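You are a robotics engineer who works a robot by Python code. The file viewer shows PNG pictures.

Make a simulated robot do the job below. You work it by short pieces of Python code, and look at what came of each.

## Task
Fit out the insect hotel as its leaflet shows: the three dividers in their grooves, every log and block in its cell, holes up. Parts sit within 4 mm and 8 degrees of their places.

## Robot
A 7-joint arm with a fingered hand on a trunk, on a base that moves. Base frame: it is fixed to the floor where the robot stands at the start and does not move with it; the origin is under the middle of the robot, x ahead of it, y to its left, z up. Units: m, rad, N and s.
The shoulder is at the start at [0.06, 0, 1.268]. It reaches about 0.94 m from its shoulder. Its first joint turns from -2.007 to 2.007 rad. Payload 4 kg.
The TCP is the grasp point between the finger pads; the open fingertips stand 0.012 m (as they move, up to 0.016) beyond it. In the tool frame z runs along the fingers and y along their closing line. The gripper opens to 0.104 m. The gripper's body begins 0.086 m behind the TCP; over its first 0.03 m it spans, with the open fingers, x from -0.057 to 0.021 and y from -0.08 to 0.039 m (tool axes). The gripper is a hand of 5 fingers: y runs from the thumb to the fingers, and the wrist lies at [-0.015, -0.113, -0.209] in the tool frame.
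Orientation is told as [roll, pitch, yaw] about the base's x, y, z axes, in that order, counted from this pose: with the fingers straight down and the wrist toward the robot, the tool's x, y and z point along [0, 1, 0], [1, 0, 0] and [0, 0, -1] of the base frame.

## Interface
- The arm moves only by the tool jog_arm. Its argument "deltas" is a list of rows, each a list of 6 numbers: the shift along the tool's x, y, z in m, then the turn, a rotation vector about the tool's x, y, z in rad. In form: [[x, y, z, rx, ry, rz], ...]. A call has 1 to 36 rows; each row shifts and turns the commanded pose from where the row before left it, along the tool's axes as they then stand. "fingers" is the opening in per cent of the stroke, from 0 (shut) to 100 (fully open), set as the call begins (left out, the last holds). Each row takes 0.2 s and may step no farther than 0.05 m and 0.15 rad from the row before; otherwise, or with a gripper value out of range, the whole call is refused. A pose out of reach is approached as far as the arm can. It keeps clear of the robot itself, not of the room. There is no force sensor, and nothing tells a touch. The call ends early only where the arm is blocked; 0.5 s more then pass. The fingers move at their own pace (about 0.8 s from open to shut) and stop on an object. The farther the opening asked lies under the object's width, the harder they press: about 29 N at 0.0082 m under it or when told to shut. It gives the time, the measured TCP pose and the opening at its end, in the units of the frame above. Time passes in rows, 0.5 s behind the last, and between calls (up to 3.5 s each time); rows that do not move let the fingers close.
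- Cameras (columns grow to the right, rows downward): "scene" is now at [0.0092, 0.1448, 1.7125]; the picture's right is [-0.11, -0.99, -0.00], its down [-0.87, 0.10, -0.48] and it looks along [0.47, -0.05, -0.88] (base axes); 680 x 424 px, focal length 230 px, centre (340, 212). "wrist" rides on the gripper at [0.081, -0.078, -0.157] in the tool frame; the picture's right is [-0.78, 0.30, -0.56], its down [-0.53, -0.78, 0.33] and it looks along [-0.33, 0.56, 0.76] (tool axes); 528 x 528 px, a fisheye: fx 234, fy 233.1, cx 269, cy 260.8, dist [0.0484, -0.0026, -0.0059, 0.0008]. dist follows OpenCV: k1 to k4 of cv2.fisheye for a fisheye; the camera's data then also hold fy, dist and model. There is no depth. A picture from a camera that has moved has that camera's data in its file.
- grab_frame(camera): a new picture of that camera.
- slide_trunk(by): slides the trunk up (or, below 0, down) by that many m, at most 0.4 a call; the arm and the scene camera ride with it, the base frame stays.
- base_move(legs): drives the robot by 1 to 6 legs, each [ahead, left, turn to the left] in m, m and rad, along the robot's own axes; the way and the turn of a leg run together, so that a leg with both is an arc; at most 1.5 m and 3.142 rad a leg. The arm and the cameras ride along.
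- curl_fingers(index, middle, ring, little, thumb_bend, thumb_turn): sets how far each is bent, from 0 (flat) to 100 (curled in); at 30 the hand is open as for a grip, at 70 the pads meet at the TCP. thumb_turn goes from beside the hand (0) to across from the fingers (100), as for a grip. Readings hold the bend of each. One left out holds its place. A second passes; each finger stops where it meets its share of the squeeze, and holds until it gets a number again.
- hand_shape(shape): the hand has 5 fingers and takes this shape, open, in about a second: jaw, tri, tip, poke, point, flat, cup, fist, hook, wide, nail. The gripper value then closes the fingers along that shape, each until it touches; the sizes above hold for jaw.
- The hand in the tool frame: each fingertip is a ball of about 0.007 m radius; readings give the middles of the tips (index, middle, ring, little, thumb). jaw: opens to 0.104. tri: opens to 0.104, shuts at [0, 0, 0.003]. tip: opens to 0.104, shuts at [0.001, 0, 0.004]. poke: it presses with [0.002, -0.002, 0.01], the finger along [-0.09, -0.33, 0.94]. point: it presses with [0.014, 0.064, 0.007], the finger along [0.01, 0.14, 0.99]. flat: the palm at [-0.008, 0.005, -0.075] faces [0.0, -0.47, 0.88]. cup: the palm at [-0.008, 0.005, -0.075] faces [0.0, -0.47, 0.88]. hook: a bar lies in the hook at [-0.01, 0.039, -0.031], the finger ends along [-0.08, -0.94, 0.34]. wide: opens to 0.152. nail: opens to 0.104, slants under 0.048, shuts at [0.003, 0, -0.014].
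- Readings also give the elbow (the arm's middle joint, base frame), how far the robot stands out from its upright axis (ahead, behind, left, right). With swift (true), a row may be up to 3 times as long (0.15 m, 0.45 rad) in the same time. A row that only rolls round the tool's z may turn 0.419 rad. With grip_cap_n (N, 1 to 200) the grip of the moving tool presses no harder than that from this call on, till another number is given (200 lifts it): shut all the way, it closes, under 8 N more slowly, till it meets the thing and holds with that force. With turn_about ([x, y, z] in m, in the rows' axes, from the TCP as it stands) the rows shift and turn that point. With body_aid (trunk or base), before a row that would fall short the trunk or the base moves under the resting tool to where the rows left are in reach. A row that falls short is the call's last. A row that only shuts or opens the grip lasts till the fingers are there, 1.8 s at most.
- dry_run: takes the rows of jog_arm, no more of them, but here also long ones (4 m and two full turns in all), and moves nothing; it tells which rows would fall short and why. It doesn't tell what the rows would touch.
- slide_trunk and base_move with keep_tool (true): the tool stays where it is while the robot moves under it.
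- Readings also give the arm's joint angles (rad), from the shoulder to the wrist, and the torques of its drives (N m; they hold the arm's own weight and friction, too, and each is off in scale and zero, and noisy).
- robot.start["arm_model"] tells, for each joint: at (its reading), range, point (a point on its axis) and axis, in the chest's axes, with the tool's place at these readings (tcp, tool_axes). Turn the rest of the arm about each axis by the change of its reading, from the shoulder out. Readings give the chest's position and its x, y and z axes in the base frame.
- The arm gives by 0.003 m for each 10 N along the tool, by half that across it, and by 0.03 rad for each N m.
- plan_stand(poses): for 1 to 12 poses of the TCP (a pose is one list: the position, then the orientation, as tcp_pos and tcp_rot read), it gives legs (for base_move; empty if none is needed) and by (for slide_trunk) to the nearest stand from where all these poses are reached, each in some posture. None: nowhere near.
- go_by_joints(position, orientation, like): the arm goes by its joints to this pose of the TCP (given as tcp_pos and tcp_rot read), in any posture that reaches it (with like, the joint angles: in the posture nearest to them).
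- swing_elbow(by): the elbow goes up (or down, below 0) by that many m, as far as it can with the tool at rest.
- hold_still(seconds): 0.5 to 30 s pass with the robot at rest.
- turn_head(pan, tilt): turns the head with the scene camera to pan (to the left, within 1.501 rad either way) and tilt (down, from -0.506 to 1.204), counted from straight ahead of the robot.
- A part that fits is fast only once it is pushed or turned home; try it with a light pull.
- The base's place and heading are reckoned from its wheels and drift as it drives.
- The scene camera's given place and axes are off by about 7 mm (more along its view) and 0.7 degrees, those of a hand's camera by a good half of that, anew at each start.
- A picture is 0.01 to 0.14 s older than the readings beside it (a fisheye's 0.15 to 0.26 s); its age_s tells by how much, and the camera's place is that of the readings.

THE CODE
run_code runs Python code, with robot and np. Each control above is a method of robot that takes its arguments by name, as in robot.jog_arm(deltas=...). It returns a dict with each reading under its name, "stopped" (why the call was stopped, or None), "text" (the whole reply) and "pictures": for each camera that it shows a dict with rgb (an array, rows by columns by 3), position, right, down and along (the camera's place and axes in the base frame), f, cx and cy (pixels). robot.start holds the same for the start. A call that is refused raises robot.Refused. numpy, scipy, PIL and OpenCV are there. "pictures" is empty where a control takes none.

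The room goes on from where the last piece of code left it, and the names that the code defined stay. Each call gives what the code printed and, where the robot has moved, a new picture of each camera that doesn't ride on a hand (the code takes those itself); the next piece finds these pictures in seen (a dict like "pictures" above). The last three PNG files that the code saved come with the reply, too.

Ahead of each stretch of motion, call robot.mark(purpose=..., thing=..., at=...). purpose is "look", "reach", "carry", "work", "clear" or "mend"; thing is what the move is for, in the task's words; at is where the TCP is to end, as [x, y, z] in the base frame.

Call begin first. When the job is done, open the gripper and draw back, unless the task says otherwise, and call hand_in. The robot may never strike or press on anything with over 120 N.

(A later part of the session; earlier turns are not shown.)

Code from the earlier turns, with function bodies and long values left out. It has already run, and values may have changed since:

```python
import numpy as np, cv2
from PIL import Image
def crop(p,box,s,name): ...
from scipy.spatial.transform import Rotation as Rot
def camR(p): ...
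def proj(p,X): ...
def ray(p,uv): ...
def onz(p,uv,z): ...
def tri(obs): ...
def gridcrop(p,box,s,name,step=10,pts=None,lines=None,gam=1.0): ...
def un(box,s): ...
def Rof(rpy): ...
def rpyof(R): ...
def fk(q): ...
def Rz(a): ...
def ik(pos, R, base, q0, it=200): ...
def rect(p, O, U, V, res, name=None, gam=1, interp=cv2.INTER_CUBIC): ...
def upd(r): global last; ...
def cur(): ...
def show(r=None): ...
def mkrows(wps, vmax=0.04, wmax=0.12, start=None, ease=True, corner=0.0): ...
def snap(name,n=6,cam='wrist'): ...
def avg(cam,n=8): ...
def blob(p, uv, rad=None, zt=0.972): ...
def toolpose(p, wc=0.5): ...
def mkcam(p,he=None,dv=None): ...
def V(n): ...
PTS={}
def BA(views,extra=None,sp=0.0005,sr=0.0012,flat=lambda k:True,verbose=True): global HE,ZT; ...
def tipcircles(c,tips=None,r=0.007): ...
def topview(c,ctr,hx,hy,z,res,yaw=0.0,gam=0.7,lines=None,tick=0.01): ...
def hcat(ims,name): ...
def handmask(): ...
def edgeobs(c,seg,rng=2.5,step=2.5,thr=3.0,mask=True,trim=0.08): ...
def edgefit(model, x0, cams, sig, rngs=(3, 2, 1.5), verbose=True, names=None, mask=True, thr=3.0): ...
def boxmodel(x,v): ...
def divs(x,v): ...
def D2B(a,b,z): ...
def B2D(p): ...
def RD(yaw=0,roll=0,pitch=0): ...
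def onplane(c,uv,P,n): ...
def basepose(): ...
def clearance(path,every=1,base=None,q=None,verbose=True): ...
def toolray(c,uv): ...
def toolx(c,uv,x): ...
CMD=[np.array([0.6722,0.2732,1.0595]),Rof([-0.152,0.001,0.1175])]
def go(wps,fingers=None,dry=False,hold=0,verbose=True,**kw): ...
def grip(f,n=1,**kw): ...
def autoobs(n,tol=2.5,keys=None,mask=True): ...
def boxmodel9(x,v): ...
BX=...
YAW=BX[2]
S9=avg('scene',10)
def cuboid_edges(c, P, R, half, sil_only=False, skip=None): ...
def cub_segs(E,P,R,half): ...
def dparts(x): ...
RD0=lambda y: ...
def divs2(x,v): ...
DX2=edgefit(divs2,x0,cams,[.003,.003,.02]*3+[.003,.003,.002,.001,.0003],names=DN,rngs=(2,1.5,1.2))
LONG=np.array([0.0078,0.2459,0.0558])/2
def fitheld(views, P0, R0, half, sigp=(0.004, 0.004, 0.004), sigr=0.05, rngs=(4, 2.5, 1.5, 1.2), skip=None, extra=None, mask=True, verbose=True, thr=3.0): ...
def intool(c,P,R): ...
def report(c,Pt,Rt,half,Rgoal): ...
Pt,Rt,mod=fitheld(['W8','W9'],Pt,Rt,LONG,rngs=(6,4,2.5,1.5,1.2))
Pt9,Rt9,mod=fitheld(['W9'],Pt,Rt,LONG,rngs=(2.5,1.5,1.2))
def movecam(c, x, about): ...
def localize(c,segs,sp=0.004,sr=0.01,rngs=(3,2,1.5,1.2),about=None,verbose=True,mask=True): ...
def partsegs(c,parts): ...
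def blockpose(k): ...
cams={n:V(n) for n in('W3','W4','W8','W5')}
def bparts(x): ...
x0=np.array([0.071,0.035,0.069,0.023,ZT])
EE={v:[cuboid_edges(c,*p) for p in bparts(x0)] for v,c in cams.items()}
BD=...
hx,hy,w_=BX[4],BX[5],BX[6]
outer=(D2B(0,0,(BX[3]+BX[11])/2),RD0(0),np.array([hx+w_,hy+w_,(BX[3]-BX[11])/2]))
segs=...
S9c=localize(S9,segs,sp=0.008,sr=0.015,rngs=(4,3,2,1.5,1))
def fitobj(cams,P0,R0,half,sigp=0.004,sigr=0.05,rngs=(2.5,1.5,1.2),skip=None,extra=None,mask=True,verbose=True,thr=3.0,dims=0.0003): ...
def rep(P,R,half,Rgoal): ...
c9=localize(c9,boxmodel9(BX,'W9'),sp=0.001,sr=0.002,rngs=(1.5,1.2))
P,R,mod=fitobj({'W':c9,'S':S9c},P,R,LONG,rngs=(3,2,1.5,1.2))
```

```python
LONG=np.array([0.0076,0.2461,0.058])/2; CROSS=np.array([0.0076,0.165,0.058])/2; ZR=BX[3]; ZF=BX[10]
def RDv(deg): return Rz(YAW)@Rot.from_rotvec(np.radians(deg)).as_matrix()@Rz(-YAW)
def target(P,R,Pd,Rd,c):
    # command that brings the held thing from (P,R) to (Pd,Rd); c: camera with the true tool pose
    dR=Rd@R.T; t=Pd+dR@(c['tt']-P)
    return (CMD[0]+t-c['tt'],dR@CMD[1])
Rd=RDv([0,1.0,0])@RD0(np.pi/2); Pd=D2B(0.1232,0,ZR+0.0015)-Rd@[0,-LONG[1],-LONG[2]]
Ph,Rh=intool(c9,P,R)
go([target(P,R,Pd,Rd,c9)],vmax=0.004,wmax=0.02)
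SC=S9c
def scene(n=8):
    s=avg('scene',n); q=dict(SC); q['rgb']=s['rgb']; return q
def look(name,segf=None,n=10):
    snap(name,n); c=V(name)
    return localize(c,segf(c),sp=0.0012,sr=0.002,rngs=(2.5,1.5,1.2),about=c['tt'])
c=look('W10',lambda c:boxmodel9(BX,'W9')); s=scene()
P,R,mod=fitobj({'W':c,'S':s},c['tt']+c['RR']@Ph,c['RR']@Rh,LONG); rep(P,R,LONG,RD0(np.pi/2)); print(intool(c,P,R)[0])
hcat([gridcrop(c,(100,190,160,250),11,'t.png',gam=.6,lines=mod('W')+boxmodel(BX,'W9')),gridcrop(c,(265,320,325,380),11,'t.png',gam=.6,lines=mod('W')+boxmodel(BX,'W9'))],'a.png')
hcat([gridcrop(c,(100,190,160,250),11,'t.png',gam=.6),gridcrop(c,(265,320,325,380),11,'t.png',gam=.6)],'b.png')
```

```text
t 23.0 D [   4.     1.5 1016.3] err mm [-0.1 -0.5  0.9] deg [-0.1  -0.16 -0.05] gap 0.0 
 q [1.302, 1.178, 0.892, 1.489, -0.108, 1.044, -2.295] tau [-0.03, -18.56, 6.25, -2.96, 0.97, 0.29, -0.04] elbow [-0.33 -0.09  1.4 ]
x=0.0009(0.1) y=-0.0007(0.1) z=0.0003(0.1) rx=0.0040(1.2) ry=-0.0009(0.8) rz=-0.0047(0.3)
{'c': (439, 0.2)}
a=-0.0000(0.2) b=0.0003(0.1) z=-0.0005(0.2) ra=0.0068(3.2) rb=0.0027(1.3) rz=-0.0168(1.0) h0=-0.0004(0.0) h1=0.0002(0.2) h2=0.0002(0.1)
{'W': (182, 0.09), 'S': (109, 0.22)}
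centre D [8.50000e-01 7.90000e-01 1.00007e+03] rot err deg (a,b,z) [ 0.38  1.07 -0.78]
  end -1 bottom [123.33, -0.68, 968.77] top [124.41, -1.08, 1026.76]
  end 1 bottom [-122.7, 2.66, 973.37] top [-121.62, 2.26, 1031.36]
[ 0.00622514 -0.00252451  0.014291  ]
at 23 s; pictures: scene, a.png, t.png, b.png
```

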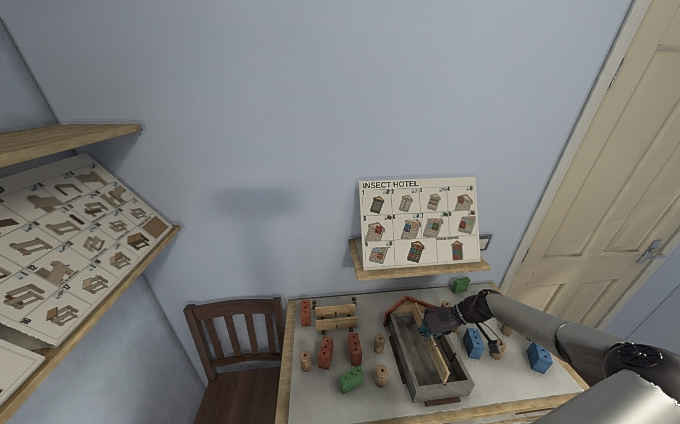

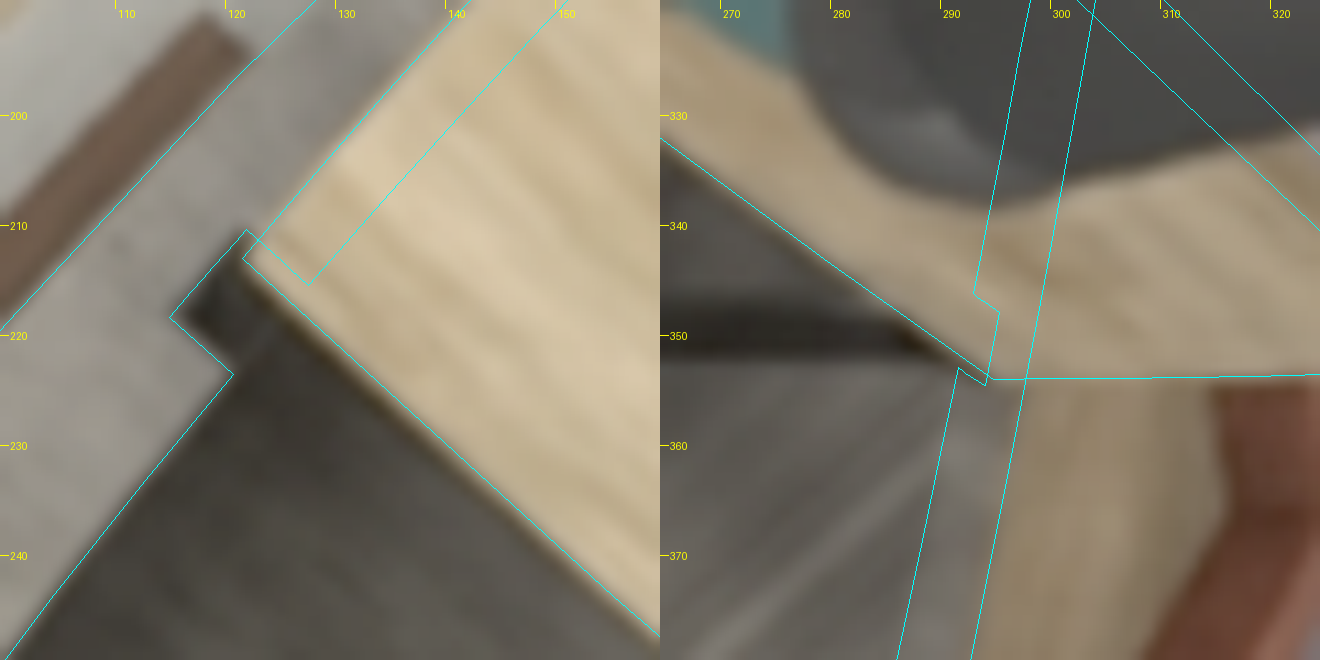

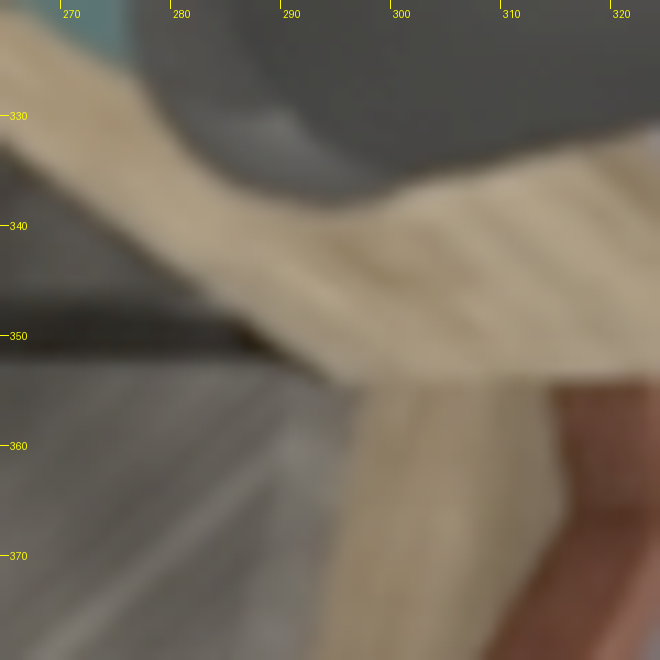

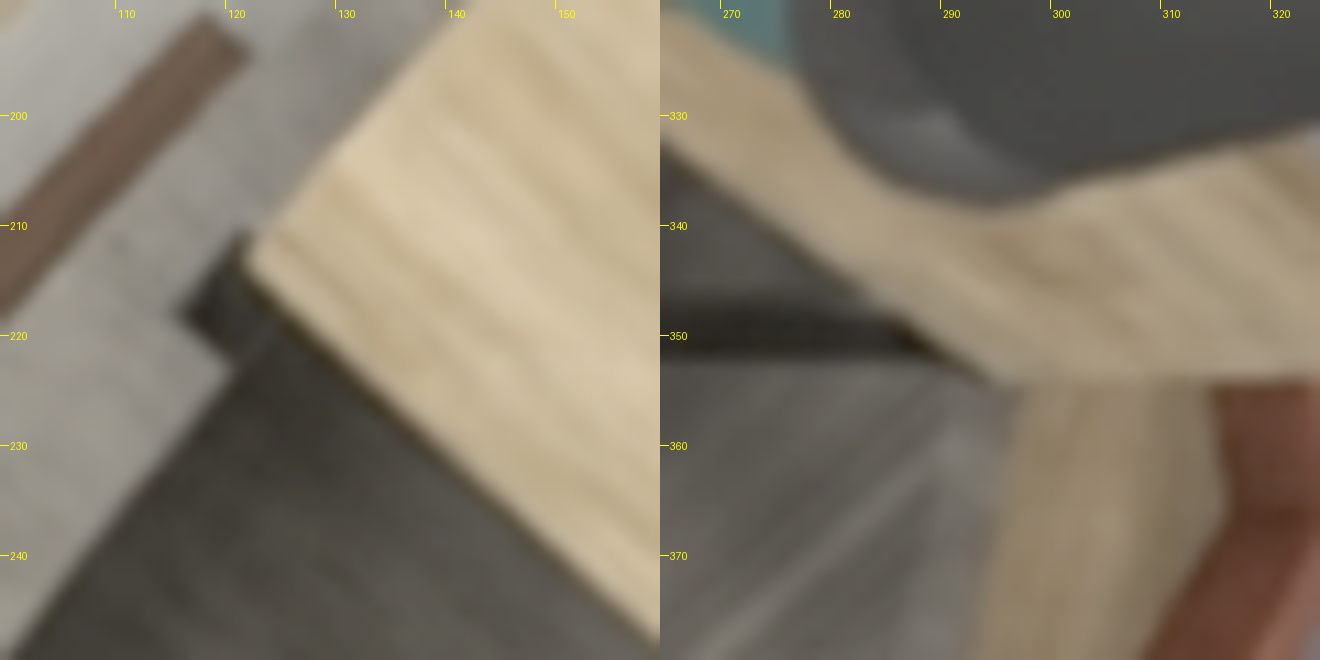

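```python
import os
def hcat(ims,name):
    W=sum(i.width for i in ims); H=max(i.height for i in ims); o=Image.new('RGB',(W,H)); x=0
    for i in ims: o.paste(i,(x,0)); x+=i.width
    o.save(name)
    if os.path.exists('t.png'): os.remove('t.png')
Ph,Rh=intool(c,P,R)
Rd=RDv([0,0.8,0])@RD0(np.pi/2); Pd=D2B(0.1232,0,ZR+0.0008)-Rd@[0,-LONG[1],-LONG[2]]
Rd2=RDv([0.3,0.8,0])@RD0(np.pi/2)
go([target(P,R,Pd,Rd2,c)],vmax=0.002,wmax=0.01)
def measlong(name):
    global c,s,P,R,mod,Ph,Rh
    c=look(name,lambda c:boxmodel9(BX,'W9')); s=scene()
    P,R,mod=fitobj({'W':c,'S':s},c['tt']+c['RR']@Ph,c['RR']@Rh,LONG); rep(P,R,LONG,RD0(np.pi/2)); Ph,Rh=intool(c,P,R); print('in tool',Ph.round(4),'tool D',(B2D(c['tt'])*1e3).round(2),'cmd',(B2D(CMD[0])*1e3).round(2))
    def around(X,h=30): 
        u,v=proj(c,X)[0]; return (int(u-h),int(v-h),int(u+h),int(v+h))
    b1,b2=around(D2B(-0.121,0,ZR)),around(D2B(0.121,0,ZR))
    hcat([gridcrop(c,b,11,'t.png',gam=.6,lines=mod('W')+boxmodel(BX,'W9')) for b in(b1,b2)],'a.png')
    hcat([gridcrop(c,b,11,'t.png',gam=.6) for b in(b1,b2)],'b.png')
measlong('W11')
```

```text
t 24.0 D [   2.2    1.2 1014.2] err mm [-1.5 -0.   0.3] deg [-0.07 -0.29  0.05] gap 0.0 
 q [1.304, 1.185, 0.894, 1.484, -0.113, 1.051, -2.311] tau [-0.51, -18.57, 5.82, -3.07, 0.92, 0.46, 0.05] elbow [-0.33 -0.09  1.4 ]
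x=-0.0003(0.0) y=-0.0006(0.1) z=0.0002(0.1) rx=-0.0003(1.0) ry=0.0006(0.8) rz=-0.0019(0.3)
{'c': (441, 0.24)}
a=0.0001(0.2) b=-0.0002(0.1) z=0.0004(0.2) ra=0.0009(3.1) rb=0.0015(1.3) rz=0.0018(1.0) h0=-0.0004(0.0) h1=0.0003(0.2) h2=0.0002(0.1)
{'W': (183, 0.07), 'S': (111, 0.2)}
centre D [4.0000e-01 5.4000e-01 9.9783e+02] rot err deg (a,b,z) [0.71 0.61 0.07]
  end -1 bottom [123.14, 1.06, 967.52] top [123.76, 0.34, 1025.51]
  end 1 bottom [-122.95, 0.74, 970.15] top [-122.33, 0.02, 1028.14]
in tool [ 0.006  -0.0027  0.0139] tool D [   2.1     1.97 1013.07] cmd [   3.72    1.25 1013.91]
at 24 s; pictures: scene, a.png, b.png
```

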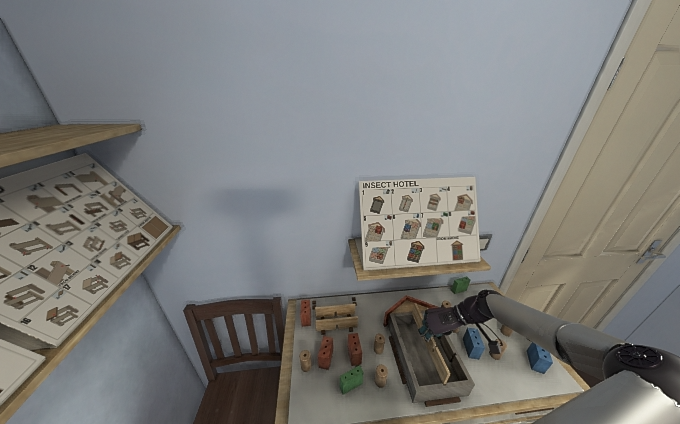

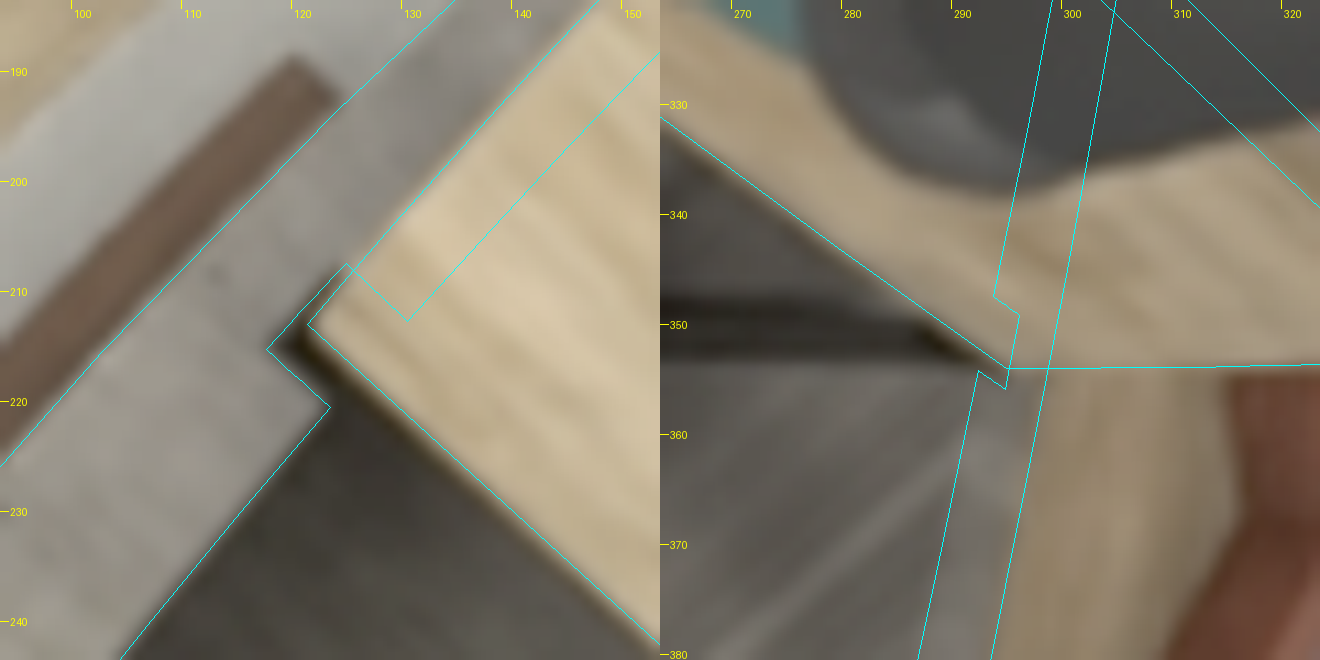

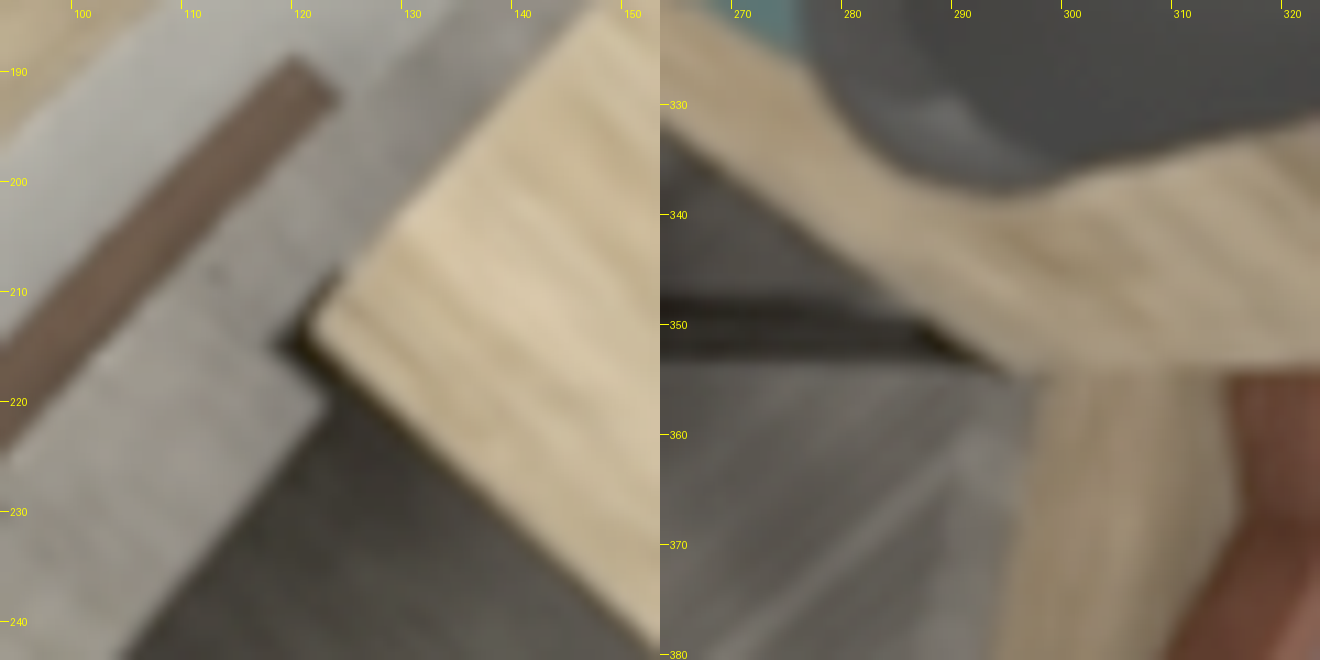

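```python
def dD(a,b,z): return Rz(YAW)@np.array([a,b,z])*1e-3
p0,R0_=CMD
go([(p0+dD(0,-1.1,0),R0_,0.0011),(p0+dD(0,-1.1,-8),RDv([0,-0.3,0])@R0_,0.002)],ease=False)
measlong('W12')
```

```text
t 25.6 D [ 1.5000e+00 -2.0000e-01  1.0052e+03] err mm [-2.3 -0.4 -0.7] deg [ 0.11 -0.22  0.03] gap 0.0 
 q [1.302, 1.203, 0.888, 1.48, -0.119, 1.038, -2.321] tau [0.61, -18.66, 6.08, -2.37, 0.82, 0.32, -0.05] elbow [-0.33 -0.1   1.4 ]
x=-0.0002(0.0) y=-0.0007(0.0) z=-0.0011(0.1) rx=0.0010(1.0) ry=-0.0011(0.7) rz=-0.0020(0.4)
{'c': (447, 0.23)}
a=0.0004(0.3) b=0.0004(0.1) z=-0.0006(0.2) ra=-0.0020(3.1) rb=-0.0008(1.3) rz=-0.0006(1.1) h0=-0.0004(0.0) h1=0.0008(0.3) h2=0.0002(0.1)
{'W': (183, 0.08), 'S': (111, 0.19)}
centre D [1.1200e+00 2.5000e-01 9.9064e+02] rot err deg (a,b,z) [0.63 0.46 0.02]
  end -1 bottom [123.93, 0.62, 960.65] top [124.4, -0.02, 1018.65]
  end 1 bottom [-122.16, 0.53, 962.63] top [-121.69, -0.11, 1020.63]
in tool [ 0.0058 -0.0024  0.0146] tool D [   2.37    1.24 1006.46] cmd [3.72000e+00 1.50000e-01 1.00591e+03]
at 26 s; pictures: scene, a.png, b.png
```

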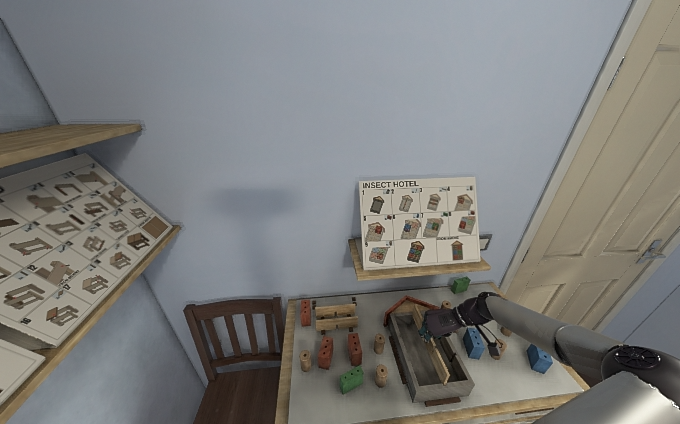

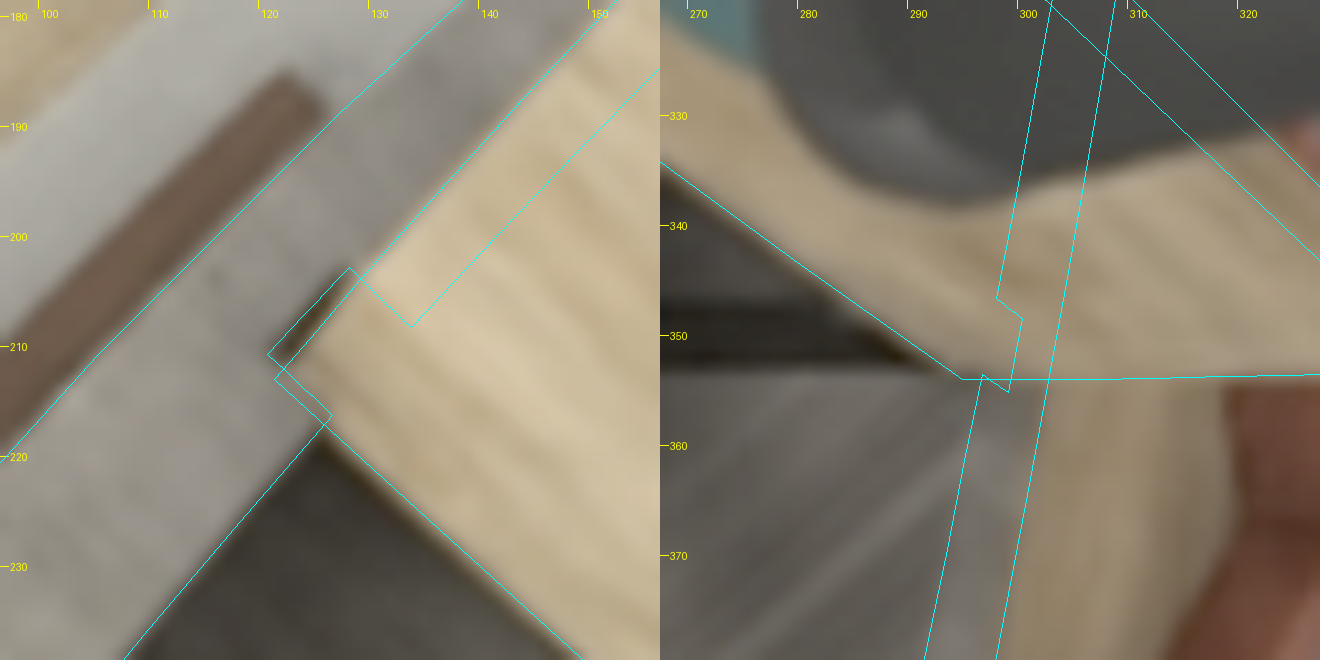

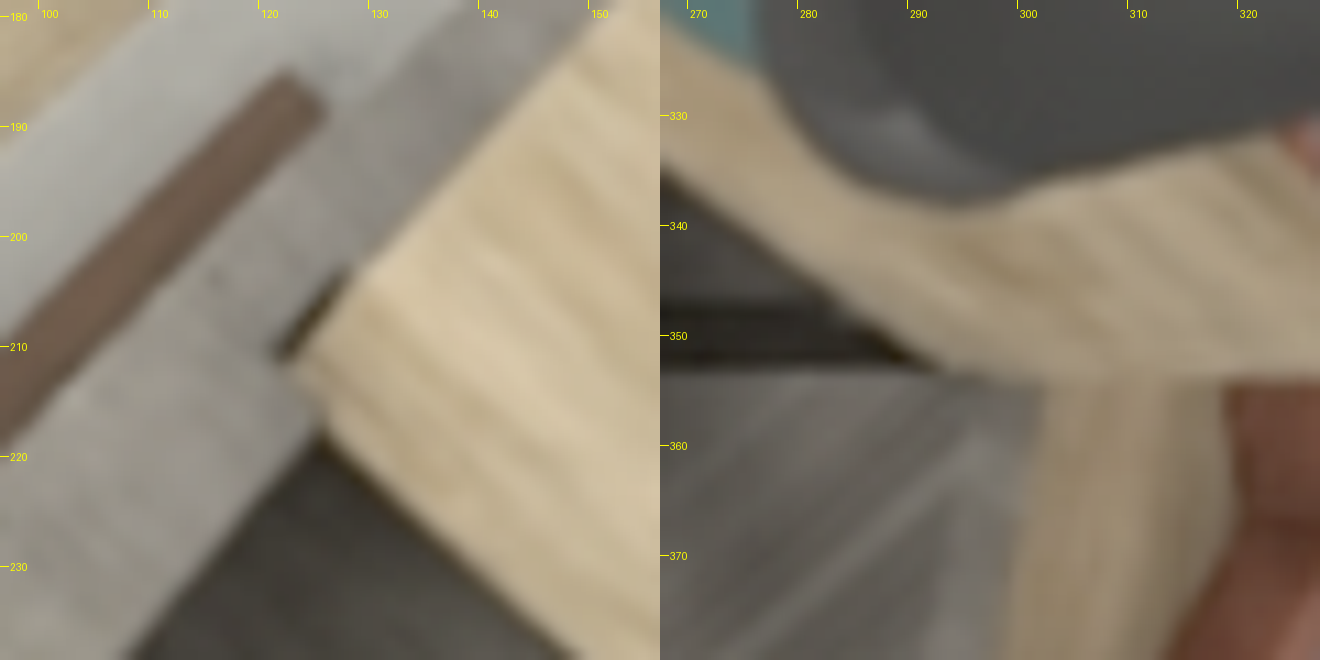

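```python
p0,R0_=CMD
go([(p0+dD(-0.6,0,-12),RDv([-0.2,-0.3,0])@R0_,0.005),(p0+dD(-0.6,0,-46),RDv([-0.2,-0.3,0])@R0_,0.009),(p0+dD(-0.6,0,-53.5),RDv([-0.2,-0.3,0])@R0_,0.004)])
measlong('W13')
gridcrop(c,(0,0,528,528),2.2,'c.png',gam=.8,step=50)
```

```text
t 27.8 D [  3.3   1.3 954.3] err mm [0.2 1.1 1.9] deg [ 0.26 -0.03  0.02] gap 0.0 
 q [1.278, 1.307, 0.843, 1.442, -0.154, 0.986, -2.367] tau [0.16, -18.0, 4.72, -2.21, 0.44, 0.24, -0.06] elbow [-0.32 -0.11  1.36]
x=0.0004(0.0) y=-0.0004(0.0) z=-0.0016(0.0) rx=0.0004(0.6) ry=-0.0008(0.5) rz=-0.0025(0.3)
{'c': (534, 0.21)}
a=-0.0011(0.3) b=-0.0001(0.1) z=0.0001(0.2) ra=-0.0113(3.6) rb=-0.0040(2.2) rz=0.0044(1.7) h0=-0.0004(0.0) h1=-0.0003(0.4) h2=0.0000(0.2)
{'W': (163, 0.13), 'S': (106, 0.31)}
centre D [-5.0000e-01  6.8000e-01  9.3937e+02] rot err deg (a,b,z) [0.01 0.11 0.32]
  end -1 bottom [122.5, 1.38, 910.14] top [122.61, 1.37, 968.14]
  end 1 bottom [-123.6, -0.01, 910.6] top [-123.49, -0.02, 968.6]
in tool [ 0.0068 -0.0024  0.0142] tool D [  1.8    1.74 955.08] cmd [3.1200e+00 1.5000e-01 9.5241e+02]
at 28 s; pictures: scene, a.png, b.png, c.png
```

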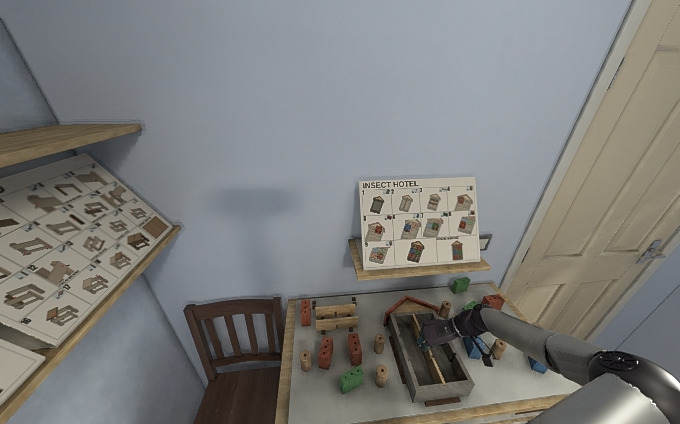

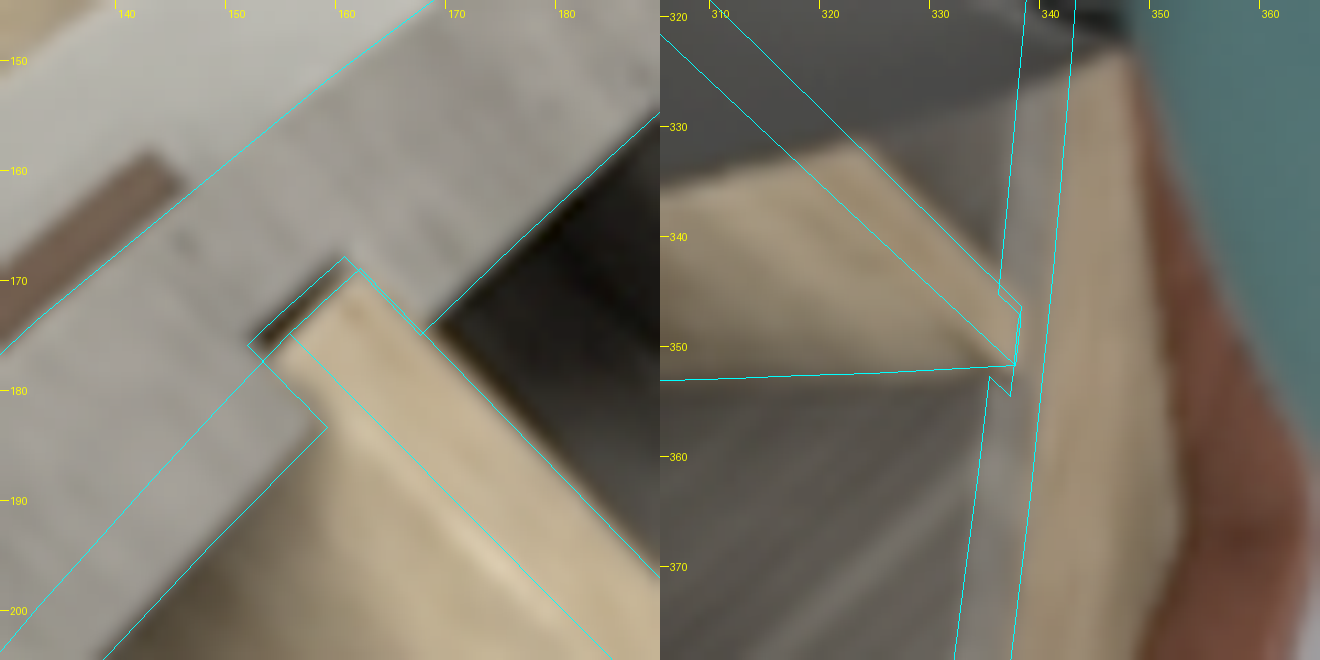

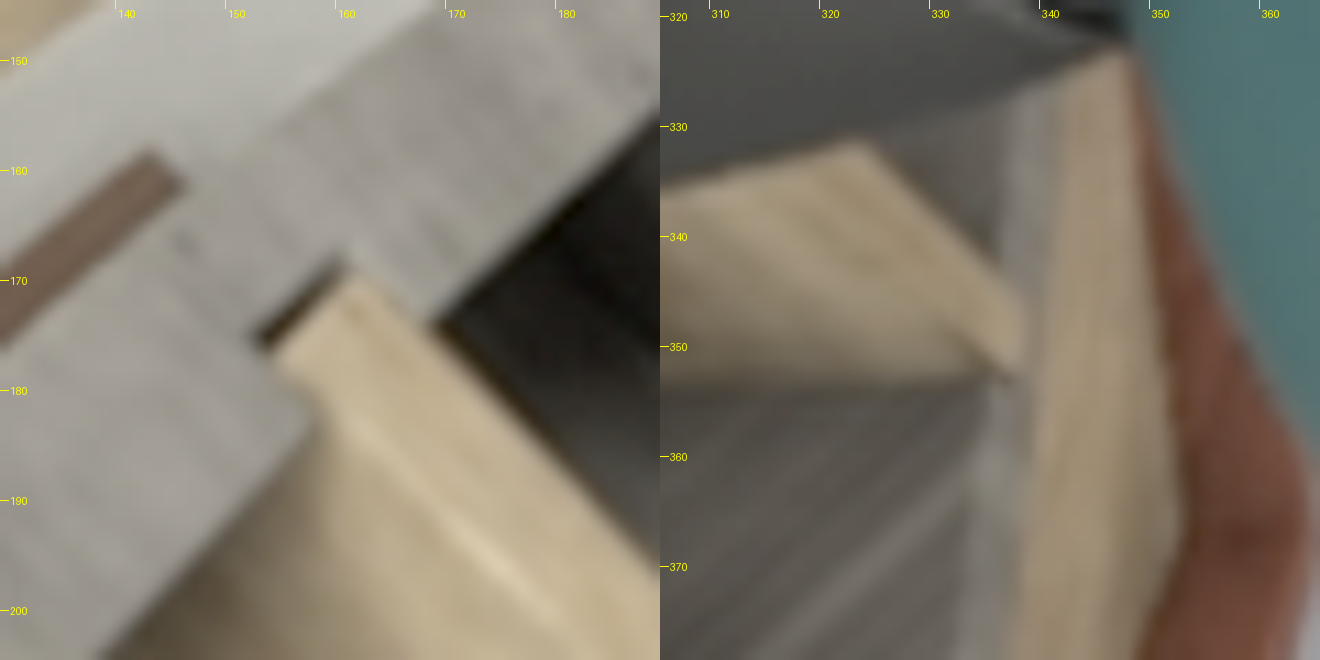

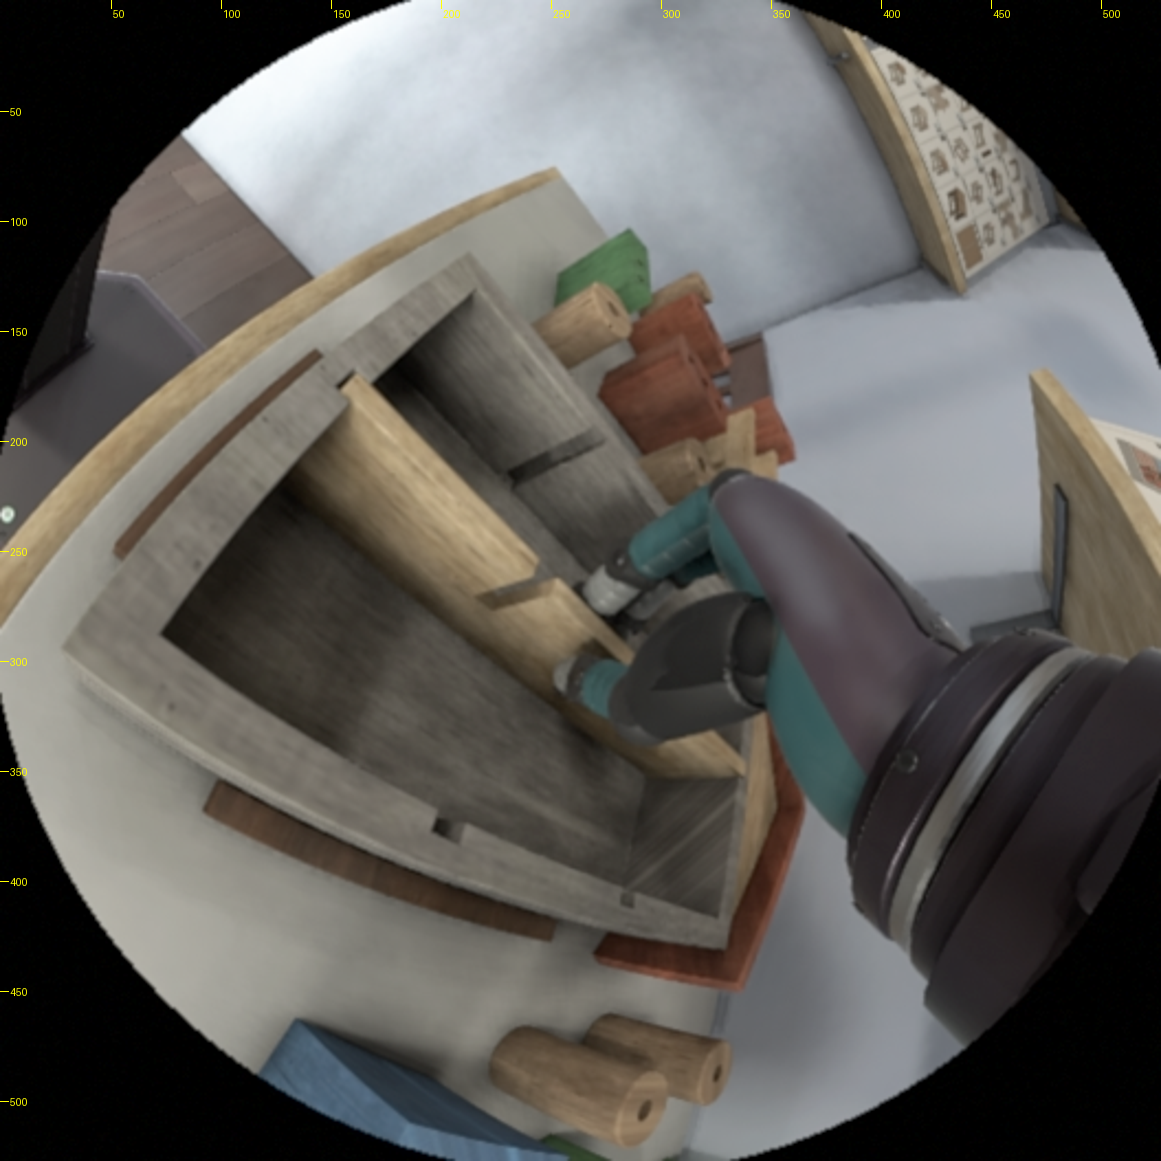

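```python
Rg=RD(0,-0.26,-0.06); GB=0.027
p0,R0_=CMD
robot.mark(purpose='clear',thing='long divider',at=list(p0+dD(0,0,50)))
wp1=[(p0+dD(0,0,3),R0_,0.003),(p0+dD(0,0,50),R0_,0.03)]
wp2=[(D2B(0.03,0.12,1.025),RD(0.95,-0.26,-0.06)),(D2B(0.11,0.30,1.015),RD(0.1,-0.26,-0.06)),(D2B(0.141,0.2983+GB,0.98),Rg,0.025)]
path=go(wp1+wp2+[(D2B(0.141,0.2983+GB,0.943),Rg)],dry=True); clearance(path)
go(wp1,fingers=24,ease=False)
robot.mark(purpose='reach',thing='cross divider',at=list(D2B(0.141,0.2983+GB,0.943)))
go(wp2)
c=look('W14',lambda c:partsegs(c,dparts(DX2)[1:]+bparts(BD)[2:3]))
print('true tool D',(B2D(c['tt'])*1e3).round(1))
gridcrop(c,(0,0,528,528),2.2,'c.png',gam=.8,step=50,lines=partsegs(c,dparts(DX2)[1:])+tipcircles(c))
```

```text
20 every row is in reach
{'shelf': (0.045, 14, 6)} ik err 0.0 q end [ 0.19  1.18  0.7   1.66  1.03 -0.89 -1.41] elbow D [-0.1   0.16  1.4 ]
t 28.9 D [ 2.1000e+00 -3.0000e-01  1.0002e+03] err mm [-1.1 -0.4 -2.2] deg [ 0.14  0.13 -0.2 ] gap 0.0253 
 q [1.302, 1.211, 0.885, 1.48, -0.122, 1.033, -2.325] tau [0.28, -19.14, 6.13, -2.2, 0.93, 0.48, 0.06] elbow [-0.33 -0.1   1.39]
t 33.2 D [138.9 327.2 980.6] err mm [-2.1  1.9  0.6] deg [-0.23 -0.11  0.01] gap 0.0249 
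 q [0.161, 1.054, 0.67, 1.703, 1.131, -0.848, -1.431] tau [0.77, -19.6, 3.68, -3.28, -0.62, -0.39, 0.02] elbow [-0.12  0.17  1.44]
x=-0.0017(0.1) y=0.0002(0.1) z=-0.0003(0.2) rx=-0.0017(1.2) ry=-0.0005(1.3) rz=-0.0011(0.9)
{'c': (378, 0.41)}
true tool D [141.  326.2 980.7]
at 33 s; pictures: scene, c.png
```

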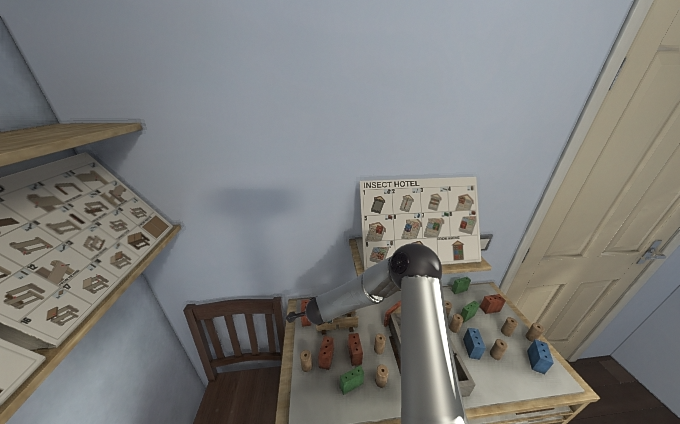

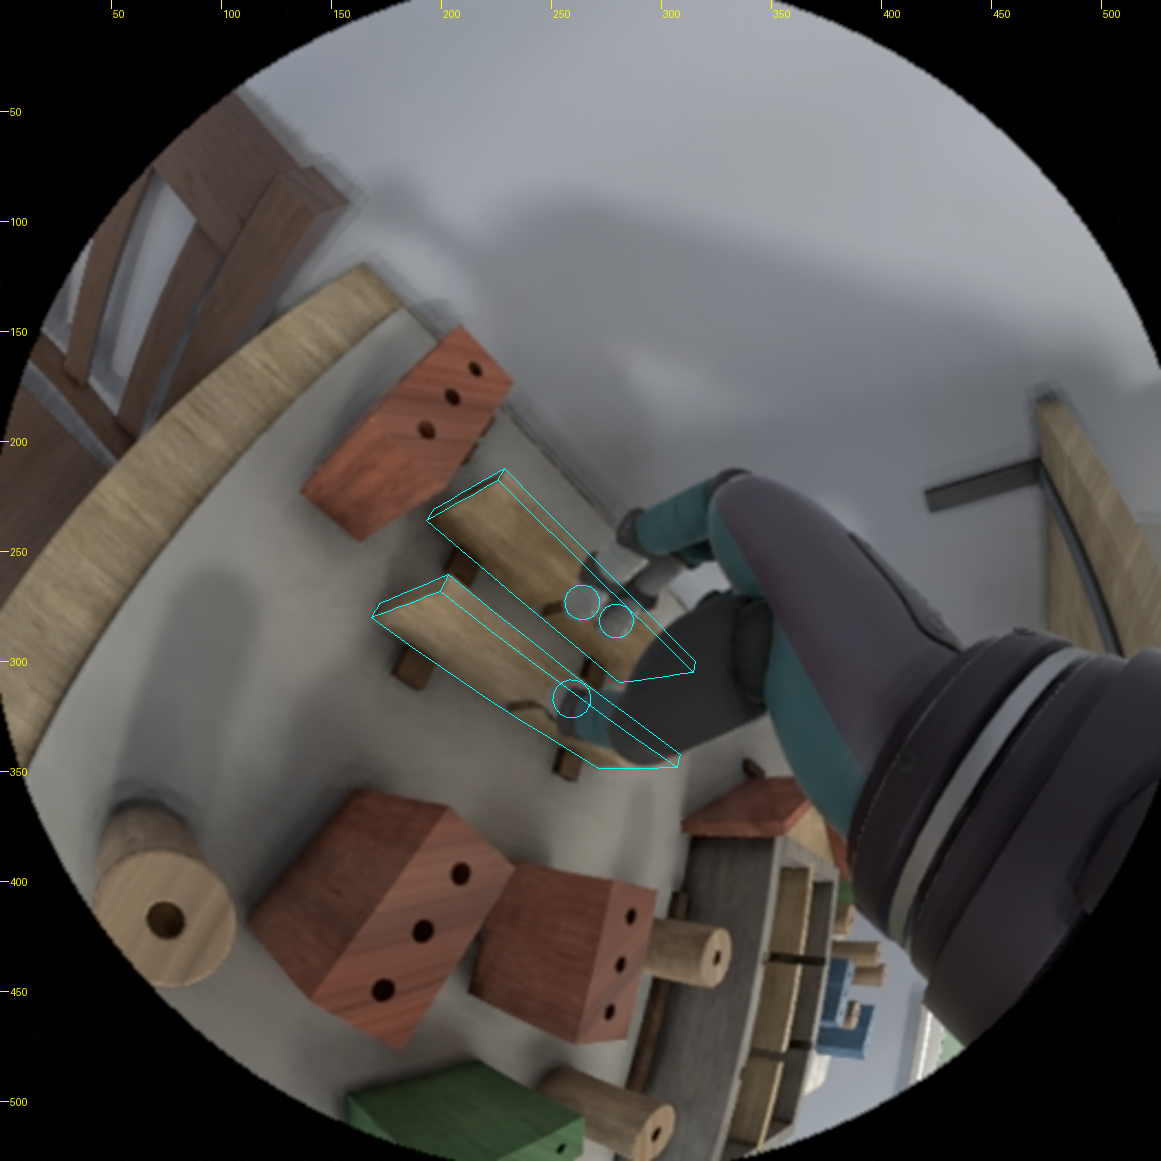

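```python
go([(D2B(0.1415,0.2983+GB,0.943),Rg)],vmax=0.015)
grip(0)
c=look('W15',lambda c:partsegs(c,dparts(DX2)[1:2]+bparts(BD)[:3]))
P,R,_=dparts(DX2)[2]; P=P.copy(); P[2]=0.898+CROSS[2]; Ph,Rh=intool(c,P,R); print(Ph)
GX=BX[9]
robot.mark(purpose='carry',thing='cross divider',at=list(D2B(GX,GB,0.955)))
wp=[(D2B(0.1415,0.2983+GB,0.962),Rg,0.012),(D2B(0.138,0.2983+GB,1.03),Rg,0.03),(D2B(0.05,0.25,1.037),Rg),(D2B(GX,GB+0.02,1.037),Rg),(D2B(GX+.001,GB,1.024),Rg,0.015)]
clearance(go(wp,dry=True))
go(wp)
LONGP=(D2B(0,0,ZF+LONG[2]),RD0(np.pi/2),LONG)
c=look('W16',lambda c:boxmodel(BX,'x')); s=scene()
P,R=c['tt']+c['RR']@Ph,c['RR']@Rh
gridcrop(c,(100,170,400,470),4,'a.png',gam=.7,step=20,lines=partsegs(c,[(P,R,CROSS)])+boxmodel(BX,'x'))
gridcrop(s,(375,285,485,410),8,'b.png',gam=.7,lines=partsegs(s,[(P,R,CROSS)]))
```

```text
t 34.6 D [141.3 325.  944.2] err mm [-0.2 -0.3  1.2] deg [-0.23 -0.11  0.01] gap 0.0249 
 q [0.138, 1.141, 0.628, 1.667, 1.047, -0.846, -1.363] tau [0.08, -19.17, 3.69, -3.3, -0.59, -0.47, 0.06] elbow [-0.1   0.17  1.41]
t 36.1 gap 0.0032 bend [69.0, 70.0, 97.0, 98.0, 68.0, 100.0] tips [[0.012, 0.0067, 0.004], [-0.0097, 0.0085, 0.0045], [0.0005, -0.0081, 0.0018]] D [141.6 325.7 942.3] None
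x=-0.0001(0.0) y=0.0004(0.0) z=-0.0007(0.0) rx=-0.0011(0.4) ry=0.0011(0.5) rz=0.0018(0.3)
{'c': (624, 0.17)}
[-0.02184531 -0.00219095  0.02259272]
15 every row is in reach
{'shelf': (0.044, 6, 7)} ik err 0.0 q end [ 0.96  0.8   0.64  2.03  0.57 -0.39 -1.36] elbow D [-0.27  0.01  1.51]
t 40.1 D [  39.7   26.3 1023.1] err mm [-2.2 -0.7 -0.9] deg [-0.11 -0.11  0.02] gap 0.0014 
 q [0.967, 0.796, 0.637, 2.042, 0.539, -0.394, -1.326] tau [-0.45, -16.21, 3.33, -3.27, -0.15, -0.64, 0.02] elbow [-0.28  0.01  1.51]
x=-0.0012(0.2) y=-0.0012(0.0) z=0.0007(0.1) rx=0.0023(0.7) ry=-0.0038(1.3) rz=0.0012(0.5)
{'c': (498, 0.2)}
at 40 s; pictures: scene, a.png, b.png
```

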